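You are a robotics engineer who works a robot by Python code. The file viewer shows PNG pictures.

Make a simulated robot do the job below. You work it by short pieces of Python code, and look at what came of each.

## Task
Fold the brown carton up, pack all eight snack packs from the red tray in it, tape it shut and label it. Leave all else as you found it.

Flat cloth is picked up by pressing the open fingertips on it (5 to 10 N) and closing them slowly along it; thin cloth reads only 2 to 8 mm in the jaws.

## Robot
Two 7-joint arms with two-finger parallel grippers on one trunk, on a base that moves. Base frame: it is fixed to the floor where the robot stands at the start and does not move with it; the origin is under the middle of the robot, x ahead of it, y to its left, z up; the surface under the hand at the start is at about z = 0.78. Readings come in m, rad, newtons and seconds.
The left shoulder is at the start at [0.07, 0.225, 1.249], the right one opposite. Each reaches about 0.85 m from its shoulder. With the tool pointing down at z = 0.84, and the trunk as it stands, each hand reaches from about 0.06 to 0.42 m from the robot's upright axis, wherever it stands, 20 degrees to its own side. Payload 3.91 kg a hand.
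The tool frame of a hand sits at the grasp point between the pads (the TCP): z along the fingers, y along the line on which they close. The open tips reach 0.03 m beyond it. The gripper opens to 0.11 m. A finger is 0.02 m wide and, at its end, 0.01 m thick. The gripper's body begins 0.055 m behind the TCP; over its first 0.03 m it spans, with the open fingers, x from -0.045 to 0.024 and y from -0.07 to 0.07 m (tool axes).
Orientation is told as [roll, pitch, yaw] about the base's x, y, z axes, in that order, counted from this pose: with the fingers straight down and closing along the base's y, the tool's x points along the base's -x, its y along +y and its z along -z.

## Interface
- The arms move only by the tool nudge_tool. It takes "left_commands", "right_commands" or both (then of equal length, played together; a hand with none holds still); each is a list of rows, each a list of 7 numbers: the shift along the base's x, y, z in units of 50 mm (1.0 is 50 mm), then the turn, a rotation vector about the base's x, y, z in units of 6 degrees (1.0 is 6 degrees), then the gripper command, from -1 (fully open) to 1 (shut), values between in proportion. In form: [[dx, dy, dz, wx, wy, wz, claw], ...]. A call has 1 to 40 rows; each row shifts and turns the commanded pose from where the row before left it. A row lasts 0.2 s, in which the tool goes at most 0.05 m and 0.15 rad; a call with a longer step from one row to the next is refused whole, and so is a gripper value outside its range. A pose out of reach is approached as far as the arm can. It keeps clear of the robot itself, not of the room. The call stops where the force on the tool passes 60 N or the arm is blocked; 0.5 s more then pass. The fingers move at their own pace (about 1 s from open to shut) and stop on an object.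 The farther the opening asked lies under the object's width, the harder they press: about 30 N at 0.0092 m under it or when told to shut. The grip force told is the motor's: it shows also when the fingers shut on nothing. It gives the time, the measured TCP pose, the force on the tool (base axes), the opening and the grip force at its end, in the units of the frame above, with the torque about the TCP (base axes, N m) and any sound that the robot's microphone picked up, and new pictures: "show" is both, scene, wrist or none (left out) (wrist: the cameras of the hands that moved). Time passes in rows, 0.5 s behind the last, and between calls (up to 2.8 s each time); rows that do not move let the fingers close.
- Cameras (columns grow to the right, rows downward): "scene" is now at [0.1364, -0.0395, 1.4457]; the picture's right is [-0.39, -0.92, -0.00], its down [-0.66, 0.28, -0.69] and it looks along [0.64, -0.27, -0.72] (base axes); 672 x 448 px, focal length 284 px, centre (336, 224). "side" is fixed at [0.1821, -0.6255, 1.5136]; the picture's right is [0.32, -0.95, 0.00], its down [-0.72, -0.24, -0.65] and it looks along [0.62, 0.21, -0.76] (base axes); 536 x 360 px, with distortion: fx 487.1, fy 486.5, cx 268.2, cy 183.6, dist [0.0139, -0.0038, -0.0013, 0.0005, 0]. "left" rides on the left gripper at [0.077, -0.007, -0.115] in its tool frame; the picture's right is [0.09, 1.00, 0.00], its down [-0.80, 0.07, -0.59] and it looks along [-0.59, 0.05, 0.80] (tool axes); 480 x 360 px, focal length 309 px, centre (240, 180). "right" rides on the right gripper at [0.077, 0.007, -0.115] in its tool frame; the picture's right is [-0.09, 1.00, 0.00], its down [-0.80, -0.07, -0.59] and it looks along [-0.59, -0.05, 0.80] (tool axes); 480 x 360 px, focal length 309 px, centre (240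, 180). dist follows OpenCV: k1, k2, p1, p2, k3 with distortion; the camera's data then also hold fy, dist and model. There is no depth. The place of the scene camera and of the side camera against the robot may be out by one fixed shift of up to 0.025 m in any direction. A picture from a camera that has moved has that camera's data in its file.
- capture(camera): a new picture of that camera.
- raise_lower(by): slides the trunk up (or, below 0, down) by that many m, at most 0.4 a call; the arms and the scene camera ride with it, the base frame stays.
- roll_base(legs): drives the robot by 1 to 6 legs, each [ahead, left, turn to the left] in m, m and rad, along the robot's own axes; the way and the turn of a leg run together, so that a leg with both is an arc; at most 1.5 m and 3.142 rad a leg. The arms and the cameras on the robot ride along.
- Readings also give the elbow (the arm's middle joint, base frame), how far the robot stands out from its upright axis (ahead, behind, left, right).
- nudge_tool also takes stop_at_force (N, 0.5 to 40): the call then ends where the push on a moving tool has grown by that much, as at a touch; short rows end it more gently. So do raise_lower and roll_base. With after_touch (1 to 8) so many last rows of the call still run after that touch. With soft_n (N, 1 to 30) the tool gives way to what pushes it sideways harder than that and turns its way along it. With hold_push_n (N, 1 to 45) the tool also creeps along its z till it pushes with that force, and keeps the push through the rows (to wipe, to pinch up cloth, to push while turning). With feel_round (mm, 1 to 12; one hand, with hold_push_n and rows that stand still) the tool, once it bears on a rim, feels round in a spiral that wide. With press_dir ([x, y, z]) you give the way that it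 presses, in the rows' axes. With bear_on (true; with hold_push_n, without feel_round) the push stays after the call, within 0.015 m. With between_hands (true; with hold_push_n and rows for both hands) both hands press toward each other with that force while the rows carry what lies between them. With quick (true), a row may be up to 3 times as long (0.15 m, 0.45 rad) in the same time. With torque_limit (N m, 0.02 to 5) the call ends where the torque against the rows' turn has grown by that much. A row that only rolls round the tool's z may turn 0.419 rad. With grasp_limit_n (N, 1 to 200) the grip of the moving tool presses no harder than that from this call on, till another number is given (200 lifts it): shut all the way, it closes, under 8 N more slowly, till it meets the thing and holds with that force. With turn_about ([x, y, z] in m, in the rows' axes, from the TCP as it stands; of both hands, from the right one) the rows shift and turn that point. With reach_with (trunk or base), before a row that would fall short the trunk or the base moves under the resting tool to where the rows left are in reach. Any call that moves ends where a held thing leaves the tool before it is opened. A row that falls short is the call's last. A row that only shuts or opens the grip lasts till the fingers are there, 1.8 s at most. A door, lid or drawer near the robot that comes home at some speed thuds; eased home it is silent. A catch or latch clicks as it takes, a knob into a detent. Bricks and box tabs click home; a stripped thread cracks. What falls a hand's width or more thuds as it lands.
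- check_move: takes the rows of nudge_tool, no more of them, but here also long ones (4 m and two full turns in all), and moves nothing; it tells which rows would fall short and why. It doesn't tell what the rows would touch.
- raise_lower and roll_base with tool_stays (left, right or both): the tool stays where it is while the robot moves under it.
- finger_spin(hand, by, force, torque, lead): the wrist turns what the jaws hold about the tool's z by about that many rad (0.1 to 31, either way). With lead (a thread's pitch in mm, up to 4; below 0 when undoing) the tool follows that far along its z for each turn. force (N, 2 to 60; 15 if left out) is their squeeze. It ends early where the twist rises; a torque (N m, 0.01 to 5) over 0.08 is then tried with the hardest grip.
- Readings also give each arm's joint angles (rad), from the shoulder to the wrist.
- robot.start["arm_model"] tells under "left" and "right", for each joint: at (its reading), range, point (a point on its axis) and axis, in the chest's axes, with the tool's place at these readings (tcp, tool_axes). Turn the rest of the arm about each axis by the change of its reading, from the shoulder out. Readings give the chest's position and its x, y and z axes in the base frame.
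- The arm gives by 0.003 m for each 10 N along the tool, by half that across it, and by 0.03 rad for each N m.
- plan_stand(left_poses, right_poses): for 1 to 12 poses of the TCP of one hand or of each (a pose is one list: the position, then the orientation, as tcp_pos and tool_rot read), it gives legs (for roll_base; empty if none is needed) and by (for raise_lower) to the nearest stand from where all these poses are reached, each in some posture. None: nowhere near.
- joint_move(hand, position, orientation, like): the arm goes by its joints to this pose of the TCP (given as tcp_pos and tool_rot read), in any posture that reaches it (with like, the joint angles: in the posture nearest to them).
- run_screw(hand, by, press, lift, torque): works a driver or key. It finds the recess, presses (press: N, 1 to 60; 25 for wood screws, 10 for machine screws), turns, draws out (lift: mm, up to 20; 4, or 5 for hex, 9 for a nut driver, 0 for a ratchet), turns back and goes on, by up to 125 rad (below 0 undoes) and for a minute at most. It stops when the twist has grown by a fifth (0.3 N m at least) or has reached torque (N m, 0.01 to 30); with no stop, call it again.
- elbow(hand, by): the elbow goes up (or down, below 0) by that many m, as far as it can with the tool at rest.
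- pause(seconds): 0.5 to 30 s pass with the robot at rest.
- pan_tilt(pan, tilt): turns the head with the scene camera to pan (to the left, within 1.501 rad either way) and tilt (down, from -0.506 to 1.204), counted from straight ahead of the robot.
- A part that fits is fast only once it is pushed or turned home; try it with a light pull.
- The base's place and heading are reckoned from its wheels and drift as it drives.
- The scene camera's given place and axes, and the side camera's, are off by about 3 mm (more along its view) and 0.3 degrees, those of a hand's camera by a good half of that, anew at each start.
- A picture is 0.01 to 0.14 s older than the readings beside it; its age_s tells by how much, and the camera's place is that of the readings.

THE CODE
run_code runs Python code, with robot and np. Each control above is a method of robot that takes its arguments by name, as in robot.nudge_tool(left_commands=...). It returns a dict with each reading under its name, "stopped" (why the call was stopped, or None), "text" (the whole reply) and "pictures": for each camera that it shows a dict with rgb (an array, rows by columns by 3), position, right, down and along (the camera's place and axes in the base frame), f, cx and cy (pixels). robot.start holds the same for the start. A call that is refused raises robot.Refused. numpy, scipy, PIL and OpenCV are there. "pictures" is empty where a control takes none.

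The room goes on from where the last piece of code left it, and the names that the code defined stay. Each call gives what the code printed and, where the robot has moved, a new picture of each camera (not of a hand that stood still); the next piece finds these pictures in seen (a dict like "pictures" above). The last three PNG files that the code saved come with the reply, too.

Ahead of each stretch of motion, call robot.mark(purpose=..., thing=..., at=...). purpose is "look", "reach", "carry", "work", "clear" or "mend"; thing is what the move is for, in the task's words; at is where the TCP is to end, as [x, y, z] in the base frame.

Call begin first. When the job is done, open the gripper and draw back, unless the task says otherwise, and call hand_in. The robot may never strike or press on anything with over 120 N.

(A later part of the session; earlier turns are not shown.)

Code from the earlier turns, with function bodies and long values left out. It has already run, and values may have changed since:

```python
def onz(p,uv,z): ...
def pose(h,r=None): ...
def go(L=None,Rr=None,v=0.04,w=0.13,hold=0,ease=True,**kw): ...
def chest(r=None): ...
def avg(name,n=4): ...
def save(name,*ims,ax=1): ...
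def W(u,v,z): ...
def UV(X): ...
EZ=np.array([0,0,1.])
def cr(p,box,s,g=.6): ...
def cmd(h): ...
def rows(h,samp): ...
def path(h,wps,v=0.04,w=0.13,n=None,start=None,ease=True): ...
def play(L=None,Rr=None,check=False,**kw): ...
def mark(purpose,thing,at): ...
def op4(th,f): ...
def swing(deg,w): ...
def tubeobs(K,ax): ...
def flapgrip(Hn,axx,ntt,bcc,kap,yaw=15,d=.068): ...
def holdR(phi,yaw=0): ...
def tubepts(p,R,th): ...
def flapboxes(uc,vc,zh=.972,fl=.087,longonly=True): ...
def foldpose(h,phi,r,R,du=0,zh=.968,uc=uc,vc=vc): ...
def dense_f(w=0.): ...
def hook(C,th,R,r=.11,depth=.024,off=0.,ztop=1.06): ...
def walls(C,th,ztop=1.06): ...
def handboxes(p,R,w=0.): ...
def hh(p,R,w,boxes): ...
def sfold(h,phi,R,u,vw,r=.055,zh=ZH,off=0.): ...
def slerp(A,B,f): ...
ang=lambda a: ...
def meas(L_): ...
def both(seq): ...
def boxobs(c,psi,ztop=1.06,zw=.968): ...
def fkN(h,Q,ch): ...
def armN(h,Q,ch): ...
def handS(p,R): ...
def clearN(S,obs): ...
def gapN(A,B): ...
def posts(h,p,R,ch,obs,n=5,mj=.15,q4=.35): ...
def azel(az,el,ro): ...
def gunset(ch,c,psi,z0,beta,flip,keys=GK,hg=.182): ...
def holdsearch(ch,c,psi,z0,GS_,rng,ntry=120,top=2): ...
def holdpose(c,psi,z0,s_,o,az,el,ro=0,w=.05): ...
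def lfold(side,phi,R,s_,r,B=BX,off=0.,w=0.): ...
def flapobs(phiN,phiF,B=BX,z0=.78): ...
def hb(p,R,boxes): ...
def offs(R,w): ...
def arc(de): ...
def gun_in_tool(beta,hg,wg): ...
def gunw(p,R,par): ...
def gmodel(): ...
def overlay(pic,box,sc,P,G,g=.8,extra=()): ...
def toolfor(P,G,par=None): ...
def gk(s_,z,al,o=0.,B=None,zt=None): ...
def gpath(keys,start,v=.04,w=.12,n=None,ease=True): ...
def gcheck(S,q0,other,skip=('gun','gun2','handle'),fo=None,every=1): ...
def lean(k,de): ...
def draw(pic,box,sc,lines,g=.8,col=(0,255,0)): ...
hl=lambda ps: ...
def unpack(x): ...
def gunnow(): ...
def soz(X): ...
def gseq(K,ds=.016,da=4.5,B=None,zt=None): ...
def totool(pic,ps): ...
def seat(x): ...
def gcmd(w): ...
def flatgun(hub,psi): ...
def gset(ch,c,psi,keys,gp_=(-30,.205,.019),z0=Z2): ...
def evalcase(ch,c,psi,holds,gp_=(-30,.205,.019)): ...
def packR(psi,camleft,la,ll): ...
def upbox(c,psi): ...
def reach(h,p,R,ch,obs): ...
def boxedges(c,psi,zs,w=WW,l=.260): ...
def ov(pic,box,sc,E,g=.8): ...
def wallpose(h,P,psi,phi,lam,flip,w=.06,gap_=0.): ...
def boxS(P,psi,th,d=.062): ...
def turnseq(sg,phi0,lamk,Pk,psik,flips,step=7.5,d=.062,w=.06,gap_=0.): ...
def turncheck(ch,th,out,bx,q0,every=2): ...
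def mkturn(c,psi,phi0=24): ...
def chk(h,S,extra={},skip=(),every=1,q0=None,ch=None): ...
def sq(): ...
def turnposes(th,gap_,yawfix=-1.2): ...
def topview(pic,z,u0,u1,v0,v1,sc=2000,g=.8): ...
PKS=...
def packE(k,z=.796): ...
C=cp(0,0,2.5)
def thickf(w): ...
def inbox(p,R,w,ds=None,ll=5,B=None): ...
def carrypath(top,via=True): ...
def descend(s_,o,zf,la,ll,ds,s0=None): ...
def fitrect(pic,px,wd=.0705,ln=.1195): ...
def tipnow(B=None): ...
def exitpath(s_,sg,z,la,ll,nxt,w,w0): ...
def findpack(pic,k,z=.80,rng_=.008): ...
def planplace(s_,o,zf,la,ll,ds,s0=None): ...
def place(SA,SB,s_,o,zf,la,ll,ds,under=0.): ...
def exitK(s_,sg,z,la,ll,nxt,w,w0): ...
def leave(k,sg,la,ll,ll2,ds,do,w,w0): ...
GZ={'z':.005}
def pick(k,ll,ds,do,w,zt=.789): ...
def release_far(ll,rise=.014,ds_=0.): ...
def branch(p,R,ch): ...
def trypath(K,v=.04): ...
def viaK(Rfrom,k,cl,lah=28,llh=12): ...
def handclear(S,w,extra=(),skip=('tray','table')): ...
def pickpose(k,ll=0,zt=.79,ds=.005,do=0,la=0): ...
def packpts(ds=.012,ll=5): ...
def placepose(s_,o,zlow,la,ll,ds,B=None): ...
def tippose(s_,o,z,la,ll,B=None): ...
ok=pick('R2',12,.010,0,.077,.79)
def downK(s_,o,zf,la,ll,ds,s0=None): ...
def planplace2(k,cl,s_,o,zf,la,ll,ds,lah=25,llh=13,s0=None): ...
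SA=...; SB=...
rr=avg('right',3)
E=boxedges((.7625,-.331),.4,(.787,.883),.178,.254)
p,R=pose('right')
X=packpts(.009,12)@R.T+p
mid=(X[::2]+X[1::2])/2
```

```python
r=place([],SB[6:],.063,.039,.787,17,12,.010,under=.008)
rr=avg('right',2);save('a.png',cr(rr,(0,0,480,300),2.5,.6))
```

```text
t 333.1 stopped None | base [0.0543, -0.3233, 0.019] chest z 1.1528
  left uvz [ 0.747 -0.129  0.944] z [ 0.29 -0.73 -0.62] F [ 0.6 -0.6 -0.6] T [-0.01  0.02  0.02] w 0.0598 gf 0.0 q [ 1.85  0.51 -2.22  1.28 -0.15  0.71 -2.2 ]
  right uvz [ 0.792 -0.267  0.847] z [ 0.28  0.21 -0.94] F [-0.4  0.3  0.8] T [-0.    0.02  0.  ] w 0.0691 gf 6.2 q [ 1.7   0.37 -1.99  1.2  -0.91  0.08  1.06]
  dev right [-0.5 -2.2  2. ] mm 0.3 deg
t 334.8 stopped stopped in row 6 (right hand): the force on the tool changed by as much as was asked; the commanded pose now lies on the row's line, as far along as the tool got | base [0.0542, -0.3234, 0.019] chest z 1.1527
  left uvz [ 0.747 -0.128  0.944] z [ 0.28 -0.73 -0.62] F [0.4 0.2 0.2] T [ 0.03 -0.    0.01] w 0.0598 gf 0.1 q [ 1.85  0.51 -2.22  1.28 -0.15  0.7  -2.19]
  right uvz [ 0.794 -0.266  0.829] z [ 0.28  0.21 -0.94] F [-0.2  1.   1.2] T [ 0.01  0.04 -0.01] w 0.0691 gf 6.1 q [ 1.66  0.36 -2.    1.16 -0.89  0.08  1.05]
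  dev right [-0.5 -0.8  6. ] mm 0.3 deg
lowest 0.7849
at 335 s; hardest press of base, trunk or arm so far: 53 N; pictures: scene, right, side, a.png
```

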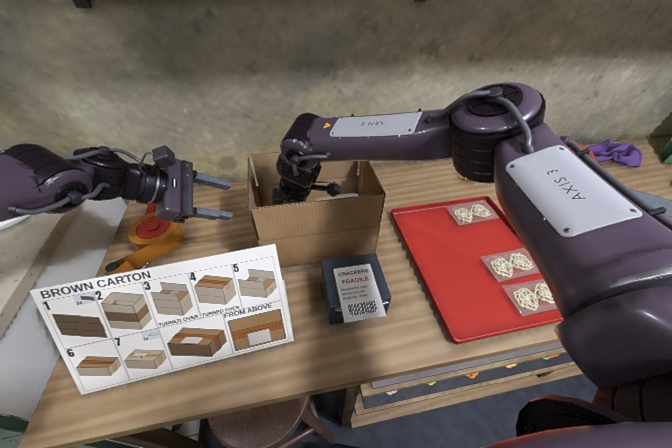

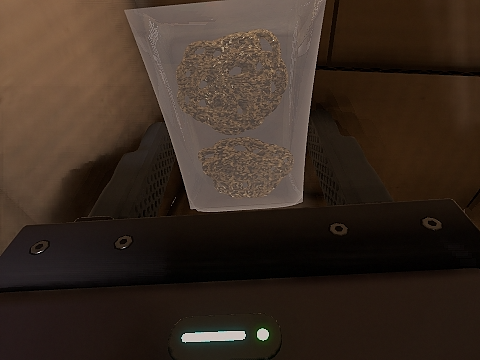

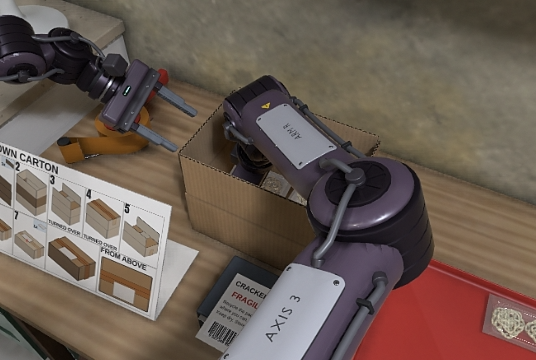

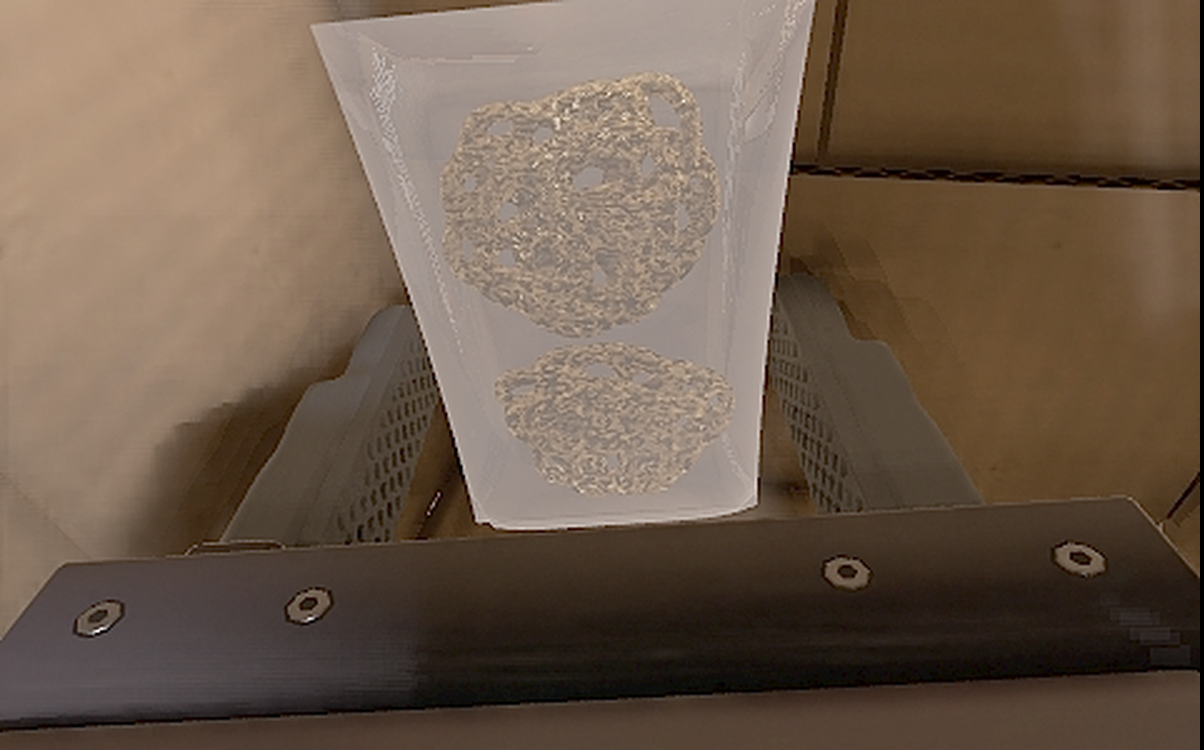

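```python
r=release_far(12,.013)
def exit2(sg,la,ll,k,ll2,ds,do,w,w0,lah=25,llh=13):
    s_,o_,z_=tipnow();Rh,V=viaK(None,k,False,lah,llh);nx=pickpose(k,ll2,.835,ds,do)
    if sg>0: T=tippose(s_*.8,.02,.975,la*.95,ll);K=[(*tippose(s_*.95,.03,z_+.035,la,ll),w0),(*tippose(s_*.9,.025,min(z_+.10,.94),la,ll),w0),(*T,w0)]
    else: T=tippose(s_*.8,-.008,.975,la*.25,ll);K=[(*tippose(s_*.97,-.031,z_+.03,la*.92,ll),w0),(*tippose(s_*.9,-.02,z_+.075,la*.65,ll),w0),(*T,w0)]
    return K+[(T[0]+W(0,-.03,.045),slerp(T[1],Rh,.2),w0),(V[0]+W(0,.02,.02),slerp(T[1],Rh,.8),w),(V[1]+W(0,0,.01),Rh,w),(V[2]+W(0,.005,.005),slerp(Rh,nx[1],.6),w),(*nx,w)]
for ll2 in(15,20):
    K=exit2(1,18,12,'R3',ll2,0,.003,.085,.063);S=path('right',K,v=.044)
    print(min(handclear(S,.068)),len(S),trypath(K,.044))
    Rh,V=viaK(None,'R3',False,25,13);D=downK(.063,-.037,.795,-17,ll2,0)
    K2=[(*pickpose('R3',ll2,.79,0,.003),.085),(V[2],slerp(Rh,K[-1][1],.55),0.),(V[1]+W(0,0,.03),Rh,0.),(V[0]+W(0,0,.03),slerp(D[0][1],Rh,.7),0.),(D[0][0]+W(0,-.06,.025),slerp(D[0][1],Rh,.2),0.)]+D+[(*placepose(.063,-.037,.79,-17,ll2,0),0.)]
    print(trypath(K+K2,.06))
    print(branch(*placepose(.063,-.037,.79,-17,ll2,0),chest()))
```

```text
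t 336.9 stopped None | base [0.0542, -0.3233, 0.019] chest z 1.1527
  left uvz [ 0.747 -0.127  0.944] z [ 0.28 -0.73 -0.62] F [-1.   0.2  0.8] T [-0.01 -0.01 -0.01] w 0.0598 gf 0.0 q [ 1.85  0.51 -2.22  1.28 -0.15  0.7  -2.19]
  right uvz [ 0.799 -0.266  0.842] z [ 0.34  0.2  -0.92] F [-0.7 -0.2 -0.5] T [ 0.04  0.01 -0.01] w 0.0647 gf 0.1 q [ 1.69  0.38 -1.99  1.21 -0.88  0.01  1.06]
  dev right [ 0.1 -0.1  0.5] mm 0.4 deg
(0.009, 'far') 20 (20, 'right hand would fall short: row 20 (row 20: joint 5 at its end (1 is at the shoulder); short by 0.009 m and 0.052 rad; another posture of the arm rea')
(32, 'right hand would fall short: row 15 (row 15: joint 5 at its end (1 is at the shoulder); short by 0.005 m and 0.017 rad; another posture of the arm rea')
(0.27, [1.7, 0.2, -2.3, 0.9, -1.0, 0.9, 1.1])
(0.009, 'far') 20 (20, 'right hand would fall short: row 20 (row 20: joint 5 at its end (1 is at the shoulder); short by 0.01 m and 0.052 rad; another posture of the arm reac')
(32, 'right hand would fall short: row 15 (row 15: joint 5 at its end (1 is at the shoulder); short by 0.012 m and 0.052 rad; another posture of the arm rea')
(0.37, [1.7, 0.3, -2.2, 0.9, -1.0, 0.9, 1.1])
at 337 s; hardest press of base, trunk or arm so far: 53 N; pictures: scene, right, side, b.png
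```

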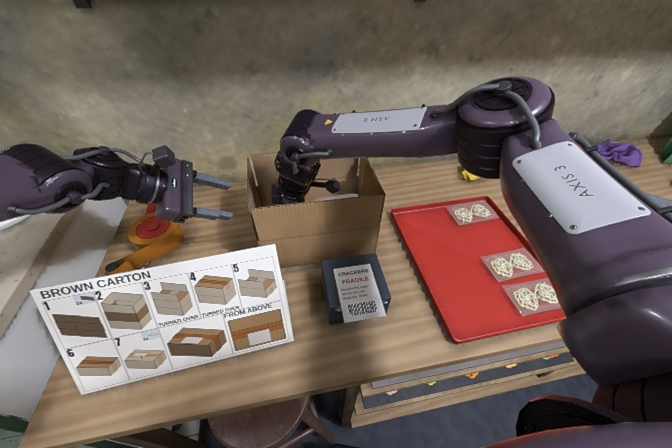

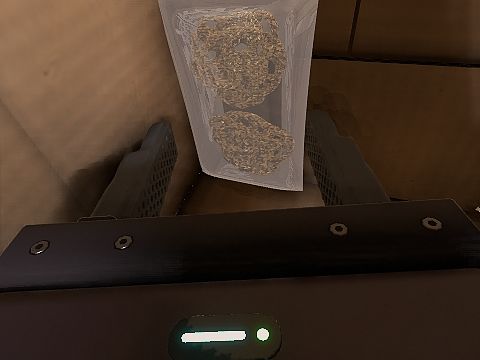

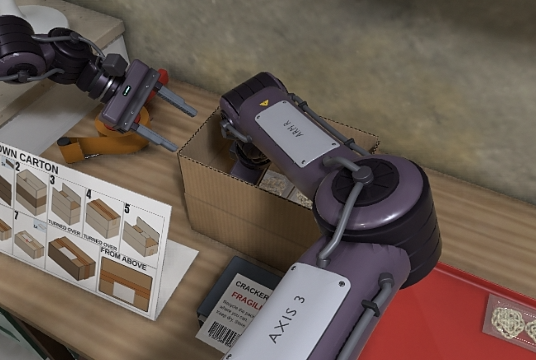

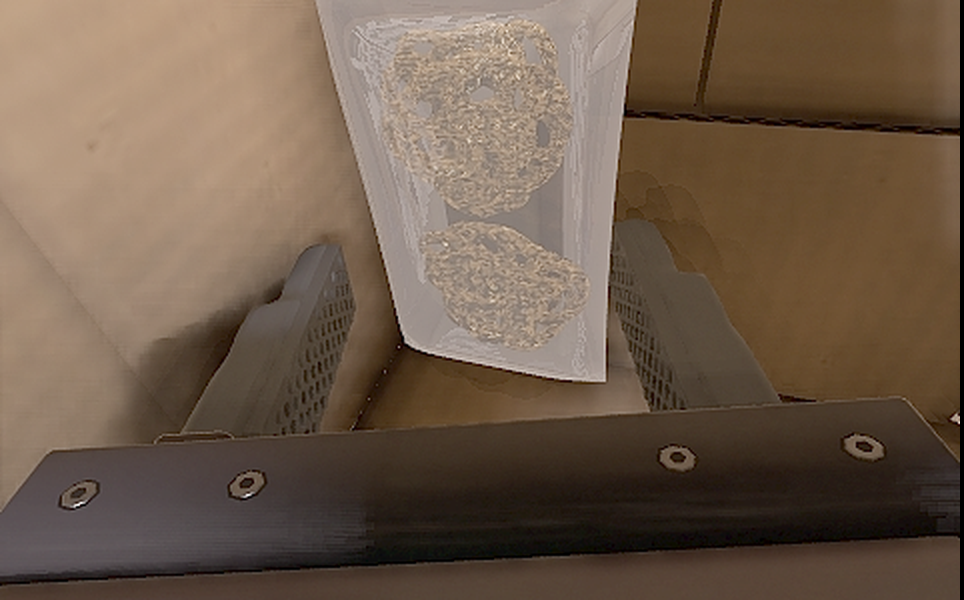

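```python
def exit2(sg,la,ll,k,ll2,ds,do,w,w0,lah=25,llh=13,la2=0):
    s_,o_,z_=tipnow();Rh,V=viaK(None,k,False,lah,llh);nx=pickpose(k,ll2,.835,ds,do,la2)
    if sg>0: T=tippose(s_*.8,.02,.975,la*.95,ll);K=[(*tippose(s_*.95,.03,z_+.035,la,ll),w0),(*tippose(s_*.9,.025,min(z_+.10,.94),la,ll),w0),(*T,w0)]
    else: T=tippose(s_*.8,-.008,.975,la*.25,ll);K=[(*tippose(s_*.97,-.031,z_+.03,la*.92,ll),w0),(*tippose(s_*.9,-.02,z_+.075,la*.65,ll),w0),(*T,w0)]
    return K+[(T[0]+W(0,-.03,.045),slerp(T[1],Rh,.2),w0),(V[0]+W(0,.02,.02),slerp(T[1],Rh,.8),w),(V[1]+W(0,0,.01),Rh,w),(V[2]+W(0,.005,.005),slerp(Rh,nx[1],.6),w),(*nx,w)]
for k,la2,ll2 in(('R3',0,6),('R3',4,10),('R3',6,12),('R4',0,12),('R4',3,12),('R1',0,10),('R1',4,12)):
    K=exit2(1,18,12,k,ll2,0.008,.003,.085,.063,la2=la2)
    Rh,V=viaK(None,k,False,25,13);D=downK(.063,-.037,.795,-17,ll2,0.008)
    K2=[(*pickpose(k,ll2,.79,0.008,.003,la2),.085),(V[2],slerp(Rh,K[-1][1],.55),0.),(V[1]+W(0,0,.03),Rh,0.),(V[0]+W(0,0,.03),slerp(D[0][1],Rh,.7),0.),(D[0][0]+W(0,-.06,.025),slerp(D[0][1],Rh,.2),0.)]+D+[(*placepose(.063,-.037,.79,-17,ll2,0.008),0.)]
    print(k,la2,ll2,trypath(K,.044),trypath(K+K2,.052))
```

```text
R3 0 6 (20, 'right hand would fall short: row 20 (row 20: joint 5 at its end (1 is at the shoulder); short by 0.007 m and 0.035 rad; another posture of the arm rea') (36, 'right hand would fall short: row 34, 35, 36 (row 34: joint 3 at its end (1 is at the shoulder); short by 0.009 m and 0.017 rad; another posture of the')
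R3 4 10 (20, 'every row is in reach') (36, 'every row is in reach')
R3 6 12 (20, 'every row is in reach') (36, 'every row is in reach')
R4 0 12 (21, 'every row is in reach') (38, 'right hand would fall short: row 32, 33, 34, 35, 36, 37, 38 (row 32: joint 2, 5 at its end (1 is at the shoulder); short by 0.035 m and 0.052 rad; ano')
R4 3 12 (21, 'every row is in reach') (38, 'right hand would fall short: row 32, 33, 34, 35, 36, 37, 38 (row 32: joint 2, 5 at its end (1 is at the shoulder); short by 0.036 m and 0.052 rad; ano')
R1 0 10 (20, 'every row is in reach') (35, 'every row is in reach')
R1 4 12 (19, 'every row is in reach') (35, 'every row is in reach')
at 337 s; hardest press of base, trunk or arm so far: 53 N; pictures: scene, side
```

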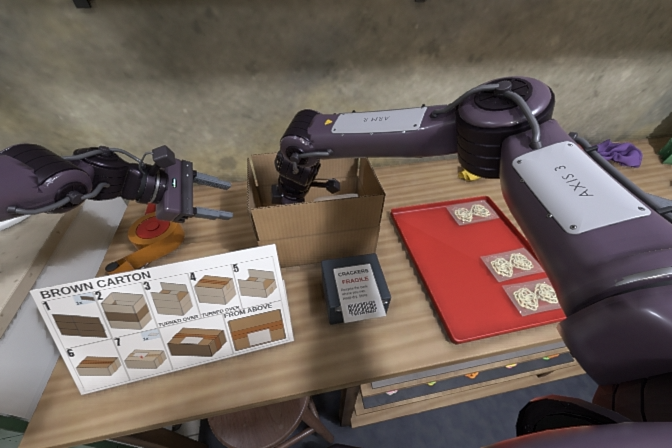

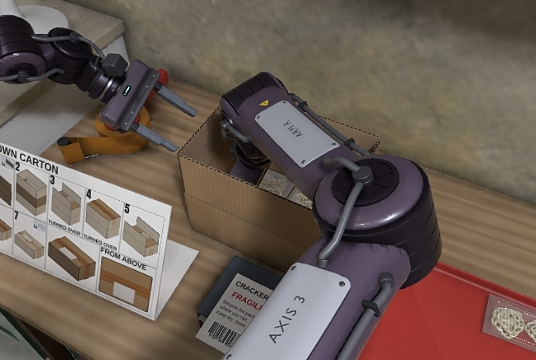

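```python
def gonext(K,k,ll2,ds,do,la2,w0):
    S=path('right',K,v=.044);print(min(handclear(S,w0)));t=robot.check_move(right_commands=rows('right',S))['text'];print(t)
    if 'every row' not in t: return None
    mark('reach','snack pack',pickpose(k,ll2,.79,ds,do,la2)[0]);r=play(None,S+[S[-1]])
    rr=avg('right',3);save('a.png',ov(rr,(0,0,480,300),2.5,[packE(j,.798) for j in PKS if j not in DONE]));return rr
DONE={'L1','L2','L3','L4','R2'}
K=exit2(1,18,12,'R3',12,-.004,.004,.085,.063,la2=6)
rr=gonext(K,'R3',12,-.004,.004,6,.068)
```

```text
(0.009, 'far')
every row is in reach
t 342.3 stopped None | base [0.0542, -0.3233, 0.019] chest z 1.1555
  left uvz [ 0.747 -0.128  0.944] z [ 0.28 -0.73 -0.62] F [ 1.  -0.1  0. ] T [ 0.03  0.03 -0.01] w 0.0598 gf 0.0 q [ 1.84  0.51 -2.22  1.27 -0.14  0.71 -2.2 ]
  right uvz [ 0.585 -0.783  0.864] z [ 0.09  0.21 -0.97] F [-0.1  0.2 -0.1] T [-0.02  0.01  0.01] w 0.0852 gf 0.0 q [ 1.7   1.73 -1.78  1.52 -1.39  0.2  -0.08]
  dev right [ 2.  -0.4  0.2] mm 0.3 deg
at 342 s; hardest press of base, trunk or arm so far: 53 N; pictures: scene, right, side, a.png
```

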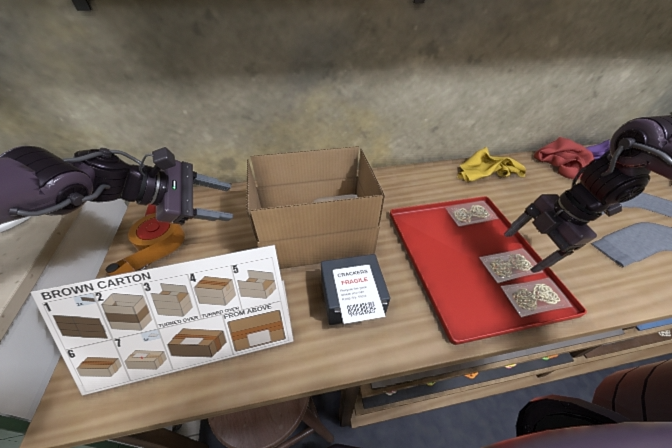

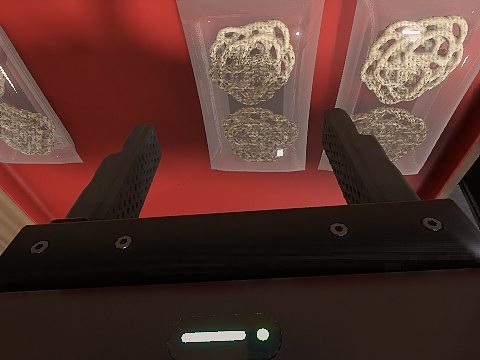

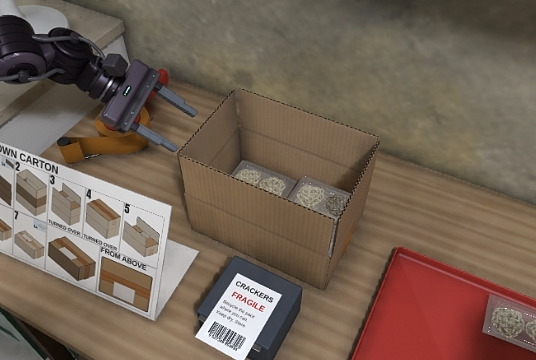

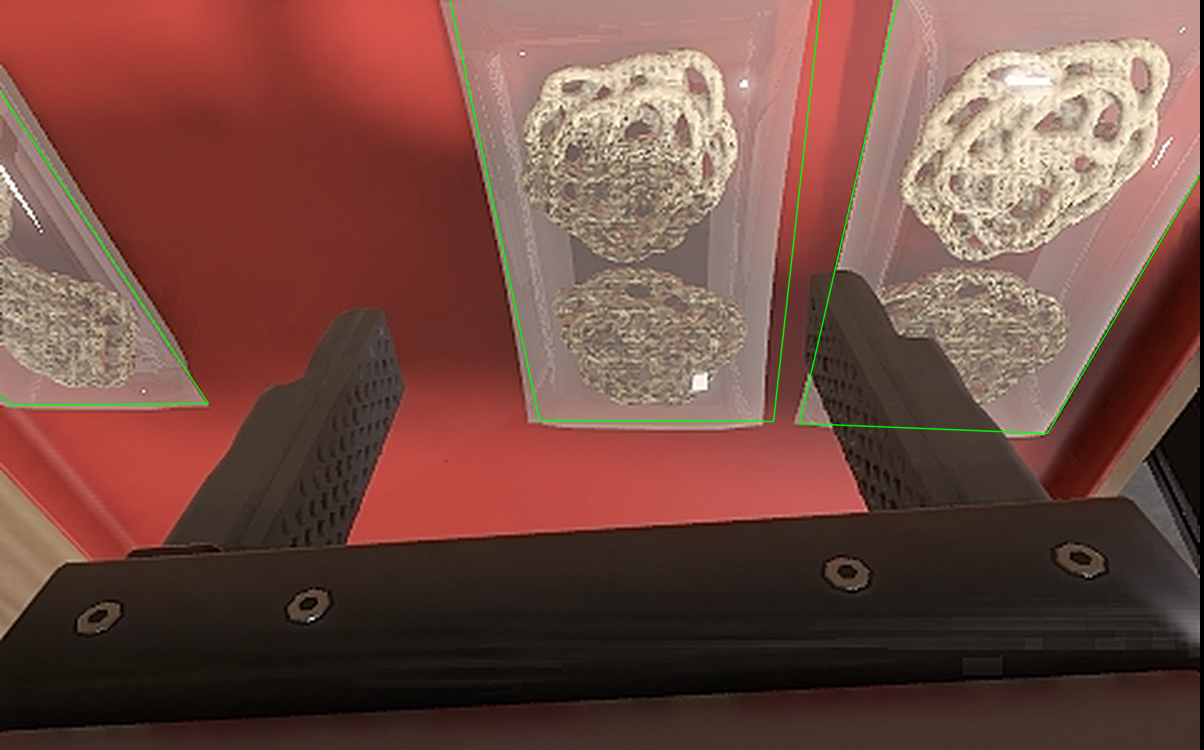

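```python
def pick(k,ll,ds,do,w,zt=.789,la=0):
    pc,Rc=cmd('right');off=pc-pose('right')[0];off-=EZ*off[2]
    t,R=pickpose(k,ll,zt,ds,do,la)
    r=go(Rr=[(t+off*.6+W(0,0,.03),R,w),(t+off*.6,R,w)],v=.005,ease=False,stop_at_force=3)
    if r['stopped']: print('TOUCHED');return False
    pc,Rc=cmd('right');r=play(None,[(pc,Rc,1.0)],grasp_limit_n=8)
    p,R=pose('right');T=p+.03*R[:,2];GZ['z']=T[2]-.784-.035*np.sin(np.radians(la));GZ['ds']=UV(T)[1]-PKS[k][1];print(GZ)
    return .064<r['right_grip_width']<.074
ok=pick('R3',12,-.004,.0058,.085,.797,6);print(ok)
rr=avg('right',2);p,R=pose('right');X=packpts(GZ['ds'],12)@R.T+p;mid=(X[::2]+X[1::2])/2
save('a.png',ov(rr,(0,0,480,300),2.5,[mid[[0,1,3,2,0]]],.6))
if ok: SA,SB=planplace2('R3',False,.063,-.038,.792,-17,12,GZ['ds'])
```

```text
t 344.7 stopped None | base [0.0541, -0.3234, 0.019] chest z 1.1555
  left uvz [ 0.747 -0.127  0.944] z [ 0.28 -0.73 -0.62] F [-0.2  0.7 -0.8] T [-0.01 -0.02 -0.01] w 0.0598 gf 0.0 q [ 1.84  0.51 -2.22  1.27 -0.14  0.71 -2.2 ]
  right uvz [ 0.585 -0.782  0.827] z [ 0.09  0.21 -0.97] F [ 1.2 -0.1 -0.4] T [0.04 0.01 0.01] w 0.0852 gf 0.0 q [ 1.63  1.7  -1.84  1.51 -1.25  0.23 -0.07]
  dev right [0.8 0.1 0.4] mm 0.3 deg
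t 346.8 stopped None | base [0.0541, -0.3234, 0.019] chest z 1.1553
  left uvz [ 0.747 -0.127  0.944] z [ 0.28 -0.73 -0.62] F [ 0.1 -0.2 -0.1] T [0.01 0.   0.01] w 0.0598 gf 0.1 q [ 1.84  0.51 -2.22  1.27 -0.14  0.71 -2.2 ]
  right uvz [ 0.585 -0.781  0.829] z [ 0.09  0.21 -0.97] F [0.1 0.2 0.4] T [ 0.03 -0.09  0.03] w 0.0647 gf 6.2 q [ 1.63  1.71 -1.84  1.51 -1.25  0.23 -0.07]
  dev right [1.1 1.  2.4] mm 0.3 deg
{'z': np.float64(0.011741139204159753), 'ds': np.float64(-0.0024582123273233503)}
True
carry clearance (0.031, 'leftw') 16 9
[ 0.758 -0.29   1.027] None
[ 0.757 -0.287  1.004] [0.052 0.041 0.014 0.12 ]
[ 0.756 -0.285  0.981] [0.044 0.03  0.012 0.122]
[ 0.754 -0.283  0.958] [0.042 0.023 0.009 0.125]
[ 0.751 -0.281  0.935] [0.023 0.021 0.007 0.127]
[ 0.748 -0.279  0.912] [0.018 0.014 0.006 0.128]
[ 0.744 -0.278  0.889] [0.016 0.012 0.004 0.054]
[ 0.739 -0.278  0.867] [0.019 0.009 0.004 0.049]
[ 0.737 -0.278  0.856] [0.019 0.006 0.004 0.044]
every row is in reach
at 347 s; hardest press of base, trunk or arm so far: 53 N; pictures: scene, right, side, a.png
```

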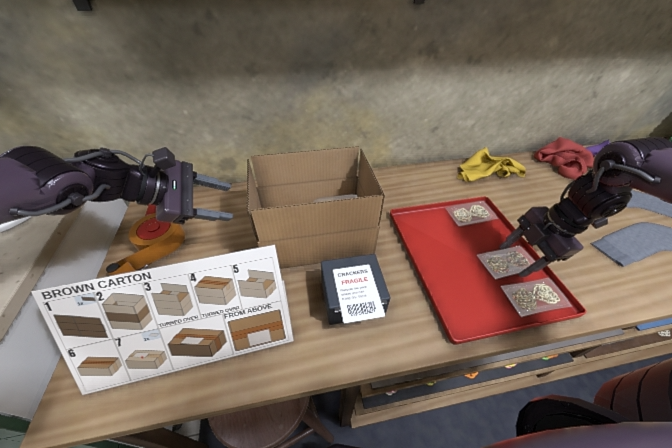

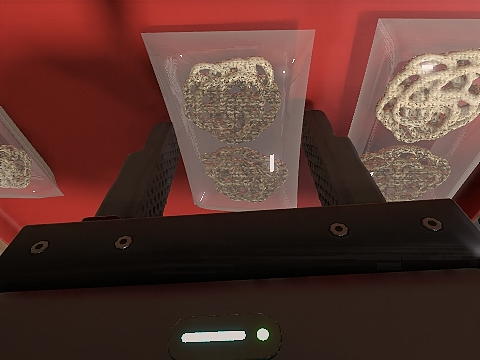

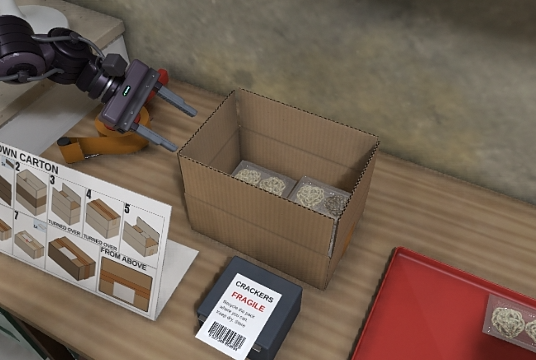

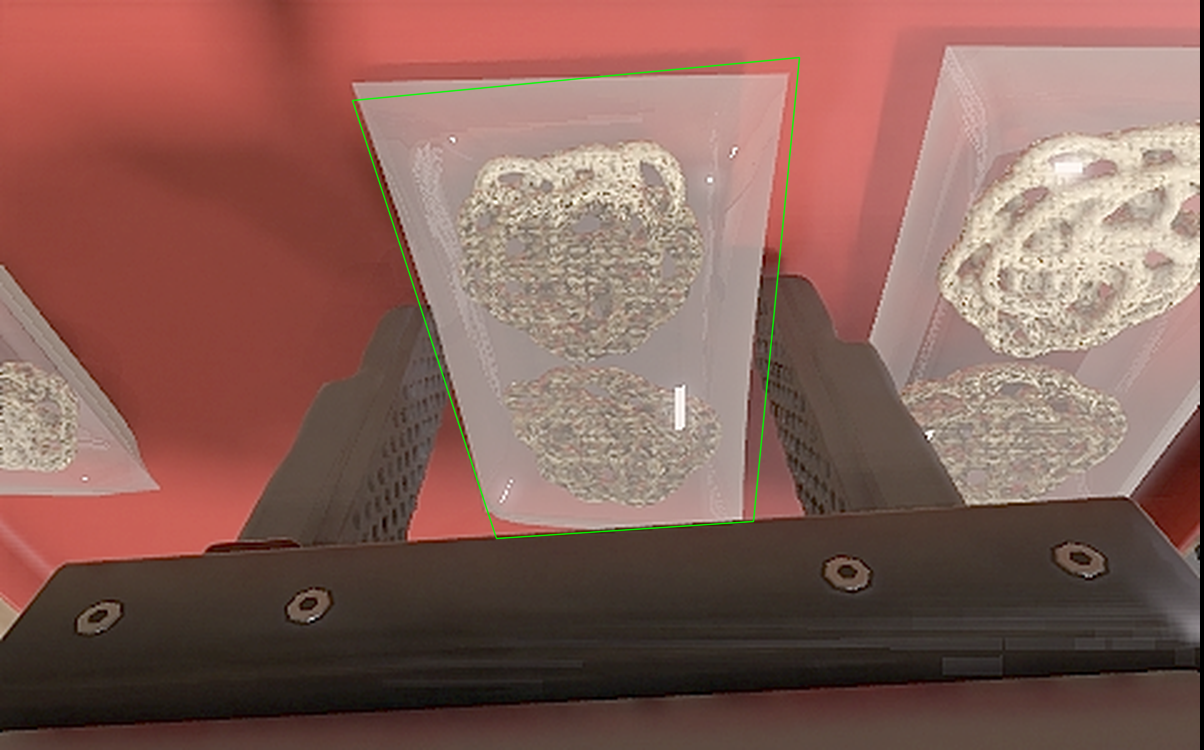

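```python
p,R=cmd('right');tp=p+.03*R[:,2]+W(0,0,-.007);R2=packR(PKS['R3'][2],False,3,12);p2=tp-.03*R2[:,2]
mark('mend','snack pack',p2)
r=play(None,[(p,R,gcmd(.075))])
r=go(Rr=[(p2,R2,.075)],v=.004,ease=False,stop_at_force=3)
p,R=cmd('right');r=play(None,[(p,R,1.)],grasp_limit_n=8)
p,R=pose('right');T=p+.03*R[:,2];GZ['z']=T[2]-.784-.001;GZ['ds']=UV(T)[1]-PKS['R3'][1];print(GZ)
rr=avg('right',2);X=packpts(GZ['ds'],12)@R.T+p;mid=(X[::2]+X[1::2])/2
save('a.png',ov(rr,(0,0,480,300),2.5,[mid[[0,1,3,2,0]]],.6))
SA,SB=planplace2('R3',False,.063,-.038,.792,-17,12,GZ['ds'])
```

```text
t 347.6 stopped None | base [0.0541, -0.3234, 0.019] chest z 1.1547
  left uvz [ 0.747 -0.128  0.944] z [ 0.28 -0.73 -0.62] F [ 0.1 -0.3  0. ] T [-0.02 -0.04  0.  ] w 0.0598 gf 0.1 q [ 1.84  0.51 -2.22  1.27 -0.14  0.71 -2.2 ]
  right uvz [ 0.586 -0.781  0.828] z [ 0.09  0.21 -0.97] F [-0.1 -0.1  1.4] T [-0.03 -0.05 -0.01] w 0.0748 gf 0.1 q [ 1.63  1.71 -1.84  1.51 -1.25  0.22 -0.06]
  dev right [1.9 1.  1.3] mm 0.4 deg
t 348.5 stopped None | base [0.0542, -0.3233, 0.019] chest z 1.1553
  left uvz [ 0.748 -0.128  0.944] z [ 0.28 -0.73 -0.62] F [-0.1 -0.8  1.1] T [ 0.   -0.01  0.03] w 0.0598 gf 0.1 q [ 1.84  0.51 -2.22  1.28 -0.14  0.71 -2.2 ]
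  right uvz [ 0.587 -0.783  0.82 ] z [ 0.04  0.21 -0.98] F [-0.4 -0.6 -0.9] T [-0.04  0.01  0.02] w 0.0748 gf 0.1 q [ 1.61  1.66 -1.85  1.46 -1.27  0.24 -0.06]
  dev right [ 1.3 -1.   0.7] mm 0.4 deg
t 349.8 stopped None | base [0.0541, -0.3234, 0.019] chest z 1.1553
  left uvz [ 0.747 -0.127  0.944] z [ 0.29 -0.73 -0.62] F [ 0.  -0.1  0.1] T [-0.    0.06  0.  ] w 0.0598 gf 0.1 q [ 1.84  0.51 -2.22  1.28 -0.14  0.71 -2.2 ]
  right uvz [ 0.587 -0.781  0.821] z [ 0.04  0.21 -0.98] F [-0.1 -0.  -0.2] T [-0.03 -0.02  0.  ] w 0.069 gf 7.8 q [ 1.61  1.65 -1.85  1.46 -1.27  0.24 -0.06]
  dev right [2.  0.5 1.6] mm 0.4 deg
{'z': np.float64(0.006562077235353626), 'ds': np.float64(-0.002997953573011247)}
carry clearance (0.031, 'leftw') 17 9
[ 0.758 -0.29   1.021] None
[ 0.757 -0.288  0.998] [0.052 0.031 0.014 0.12 ]
[ 0.756 -0.286  0.976] [0.043 0.025 0.012 0.122]
[ 0.754 -0.284  0.953] [0.042 0.023 0.009 0.125]
[ 0.751 -0.282  0.93 ] [0.021 0.021 0.007 0.127]
[ 0.748 -0.28   0.907] [0.017 0.014 0.006 0.128]
[ 0.744 -0.279  0.884] [0.016 0.012 0.004 0.048]
[ 0.739 -0.278  0.862] [0.018 0.009 0.004 0.044]
[ 0.737 -0.278  0.851] [0.019 0.006 0.004 0.044]
every row is in reach
at 350 s; hardest press of base, trunk or arm so far: 53 N; pictures: scene, right, side, a.png
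```

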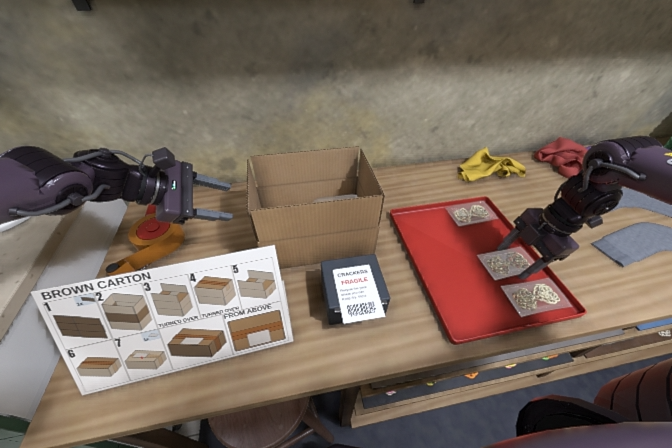

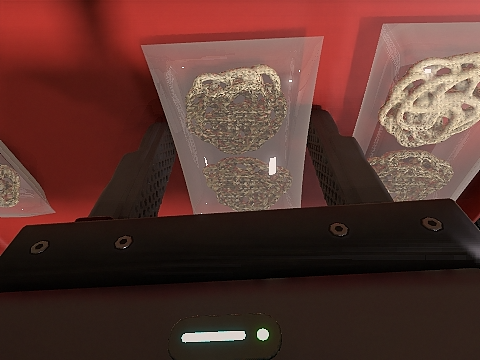

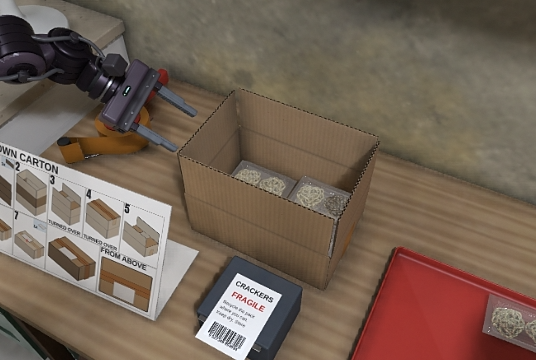

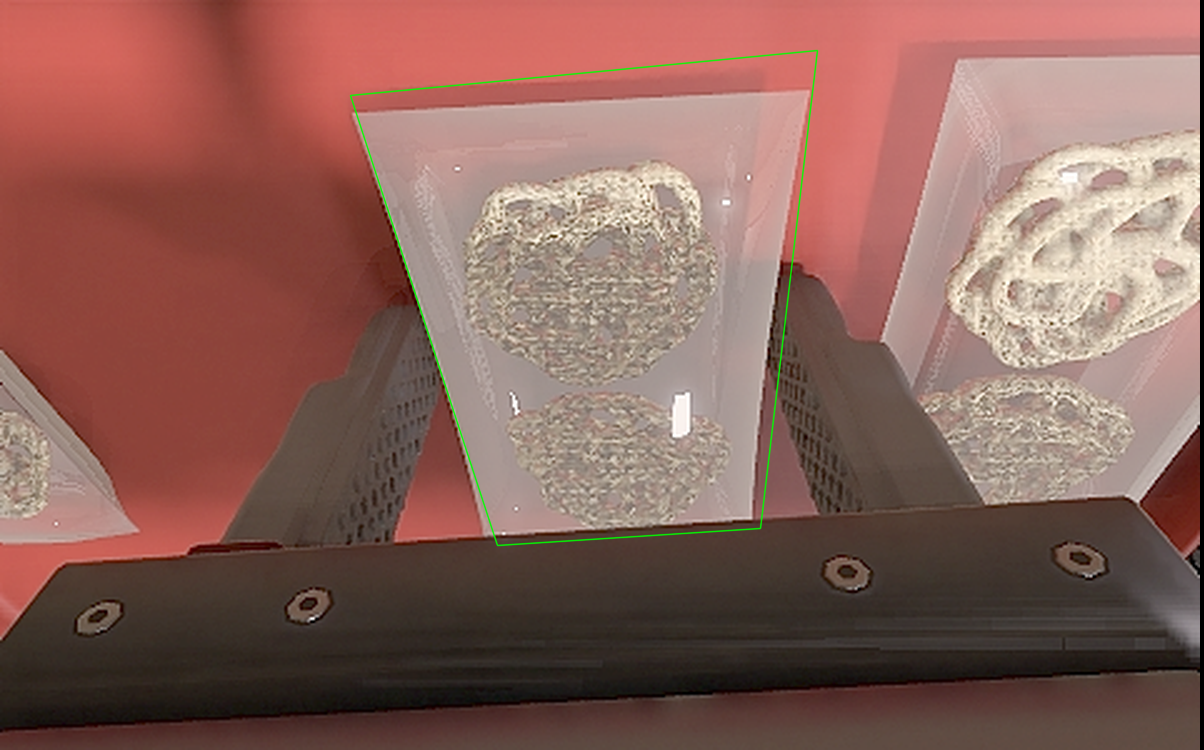

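```python
b=avg('side',4);E=boxedges((.7625,-.331),.4,(.78,.883,.972),.181,.26)
save('b.png',ov(b,(165,70,400,300),4,E))
```

```text
at 350 s; hardest press of base, trunk or arm so far: 53 N; pictures: b.png
```

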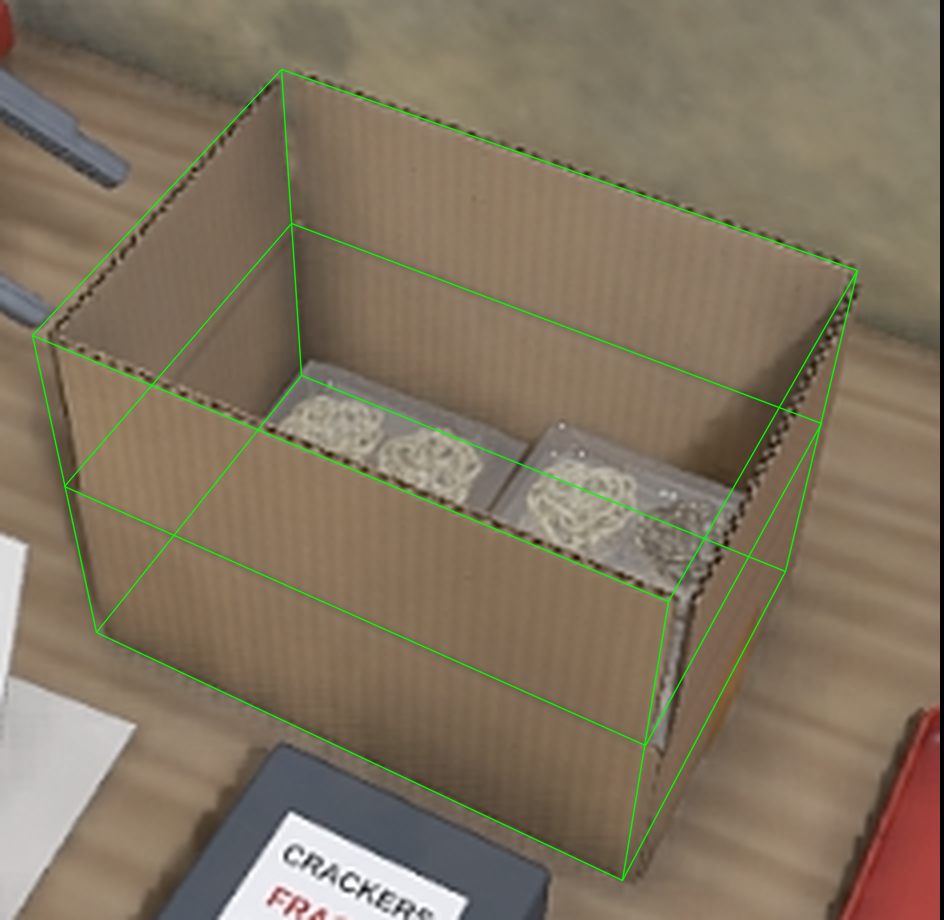

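```python
BP={'c':(.7645,-.331),'psi':.4};GZ['ds']=-.006
SA,SB=planplace2('R3',False,.063,-.038,.792,-17,12,GZ['ds'])
r=place(SA,SB,.063,-.038,.792,-17,12,GZ['ds'],under=.002)
rr=avg('right',2);save('a.png',cr(rr,(0,0,480,300),2.5,.6))
```

```text
carry clearance (0.031, 'leftw') 17 9
[ 0.758 -0.292  1.021] None
[ 0.757 -0.29   0.998] [0.052 0.031 0.014 0.12 ]
[ 0.756 -0.288  0.976] [0.043 0.025 0.012 0.122]
[ 0.754 -0.286  0.953] [0.042 0.023 0.009 0.125]
[ 0.751 -0.284  0.93 ] [0.021 0.021 0.007 0.127]
[ 0.748 -0.282  0.907] [0.017 0.014 0.006 0.128]
[ 0.744 -0.281  0.884] [0.016 0.012 0.004 0.045]
[ 0.739 -0.28   0.862] [0.018 0.009 0.004 0.041]
[ 0.737 -0.28   0.851] [0.019 0.006 0.004 0.041]
every row is in reach
t 356.3 stopped None | base [0.0542, -0.3233, 0.019] chest z 1.152
  left uvz [ 0.747 -0.127  0.944] z [ 0.29 -0.73 -0.62] F [-0.1 -0.5  0.1] T [-0.01 -0.    0.01] w 0.0598 gf 0.0 q [ 1.85  0.51 -2.22  1.28 -0.14  0.7  -2.19]
  right uvz [ 0.739 -0.28   0.852] z [-0.3   0.19 -0.94] F [-0.4 -0.5  0.3] T [-0.01  0.01  0.  ] w 0.069 gf 7.7 q [ 1.73  0.08 -2.33  0.74 -1.12  1.    0.98]
  dev right [1.9 0.3 1.7] mm 0.9 deg
t 357.7 stopped None | base [0.0542, -0.3233, 0.019] chest z 1.152
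  left uvz [ 0.747 -0.127  0.944] z [ 0.29 -0.73 -0.62] F [ 0.3 -0.4 -0.3] T [-0.03 -0.02 -0.03] w 0.0598 gf 0.0 q [ 1.85  0.51 -2.22  1.28 -0.14  0.7  -2.19]
  right uvz [ 0.734 -0.281  0.837] z [-0.3   0.19 -0.94] F [ 0.1 -0.9 -0.5] T [0.01 0.   0.03] w 0.069 gf 7.7 q [ 1.7   0.08 -2.32  0.74 -1.11  0.97  0.99]
  dev right [-0.4 -0.9  2.7] mm 0.9 deg
lowest 0.7917
at 358 s; hardest press of base, trunk or arm so far: 53 N; pictures: scene, right, side, a.png
```

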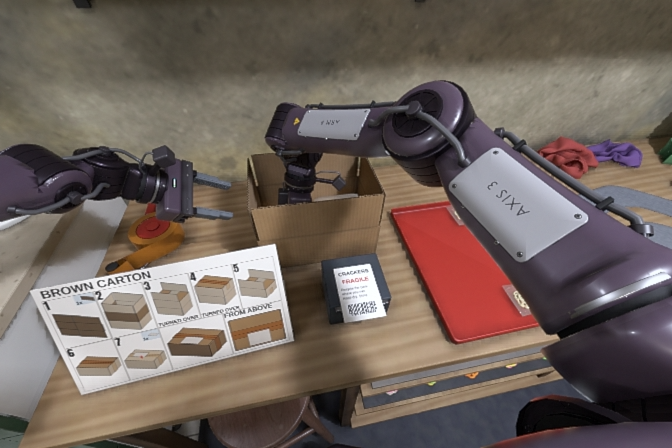

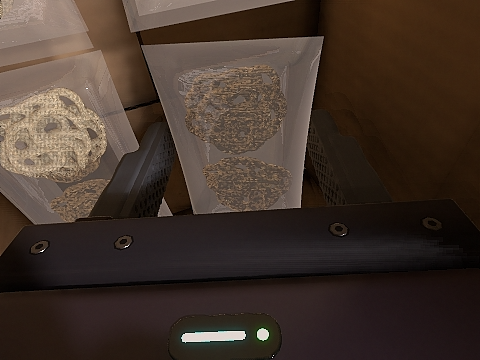

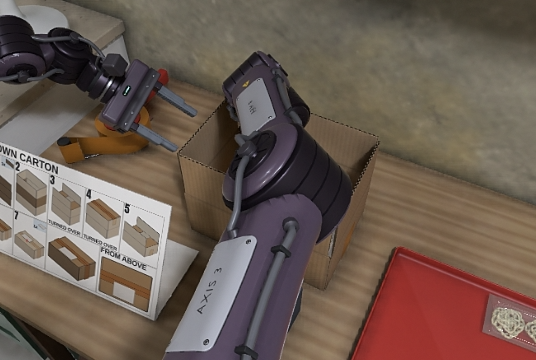

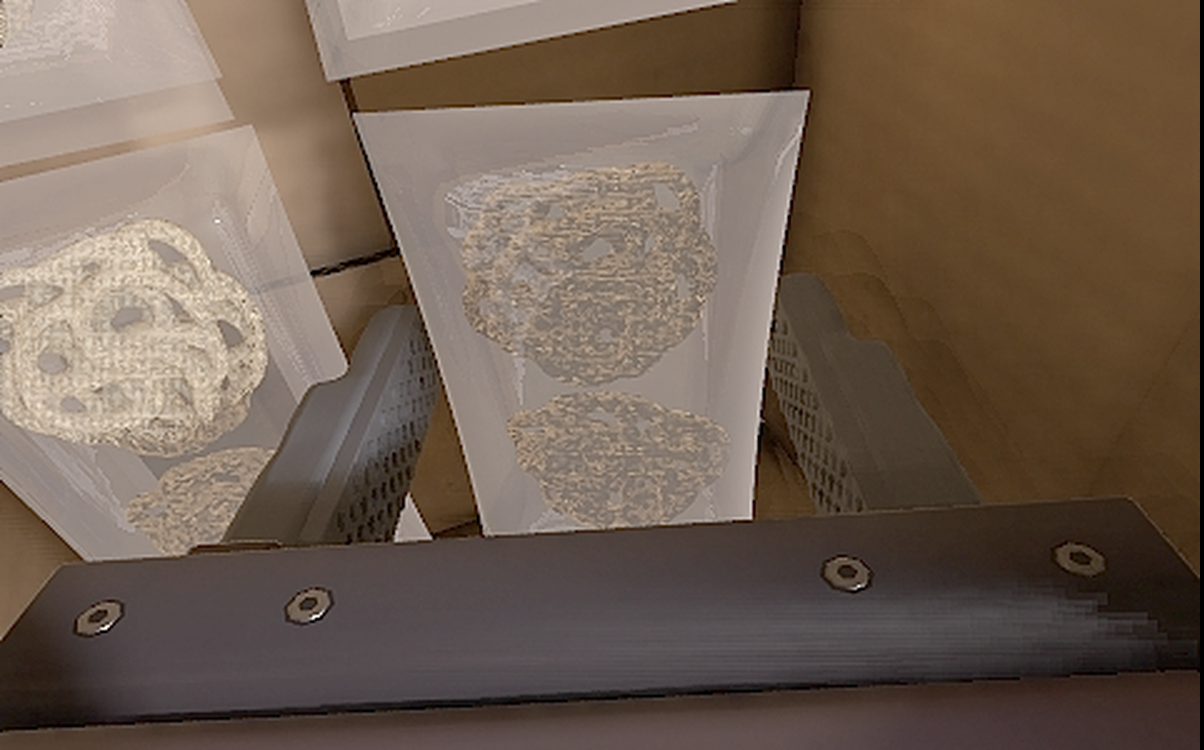

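```python
def release_near():
    p,R=cmd('right');g=gcmd(.076);mark('clear','snack pack',p+W(0,0,.004))
    r=play(None,[(p,R,g),(p+W(0,0,.004),R,g)]);rr=avg('right',2);save('b.png',cr(rr,(0,0,480,300),2,.6));return r
r=release_near();DONE.add('R3')
K=exit2(-1,-17,12,'R4',12,0,.004,.085,.076,la2=0,lah=28)
rr=gonext(K,'R4',12,0,.004,0,.076)
```

```text
t 358.9 stopped None | base [0.0542, -0.3233, 0.019] chest z 1.152
  left uvz [ 0.747 -0.127  0.944] z [ 0.29 -0.73 -0.62] F [-0.3 -0.6  0. ] T [ 0.   -0.02  0.01] w 0.0598 gf 0.0 q [ 1.85  0.51 -2.22  1.28 -0.14  0.7  -2.19]
  right uvz [ 0.737 -0.284  0.842] z [-0.3   0.19 -0.93] F [ 0.6 -0.5 -0.4] T [ 0.02 -0.03 -0.02] w 0.0761 gf 0.1 q [ 1.7   0.08 -2.33  0.73 -1.11  0.99  0.98]
  dev right [ 2.7 -3.5  3.6] mm 1.1 deg
(0.008, 'near')
every row is in reach
t 364.5 stopped None | base [0.0542, -0.3233, 0.019] chest z 1.1515
  left uvz [ 0.747 -0.127  0.944] z [ 0.28 -0.73 -0.62] F [-0.2 -0.4  0.6] T [ 0.01 -0.01  0.01] w 0.0598 gf 0.1 q [ 1.85  0.51 -2.22  1.27 -0.14  0.71 -2.19]
  right uvz [ 0.504 -0.777  0.863] z [ 0.01  0.22 -0.98] F [-0.6  0.2  0. ] T [ 0.01 -0.01 -0.01] w 0.0851 gf 0.1 q [ 1.2   1.94 -1.43  1.77 -1.3   0.31  0.04]
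  dev right [ 0.8  3.7 -1.3] mm 1.0 deg
at 364 s; hardest press of base, trunk or arm so far: 53 N; pictures: scene, right, side, b.png, a.png
```

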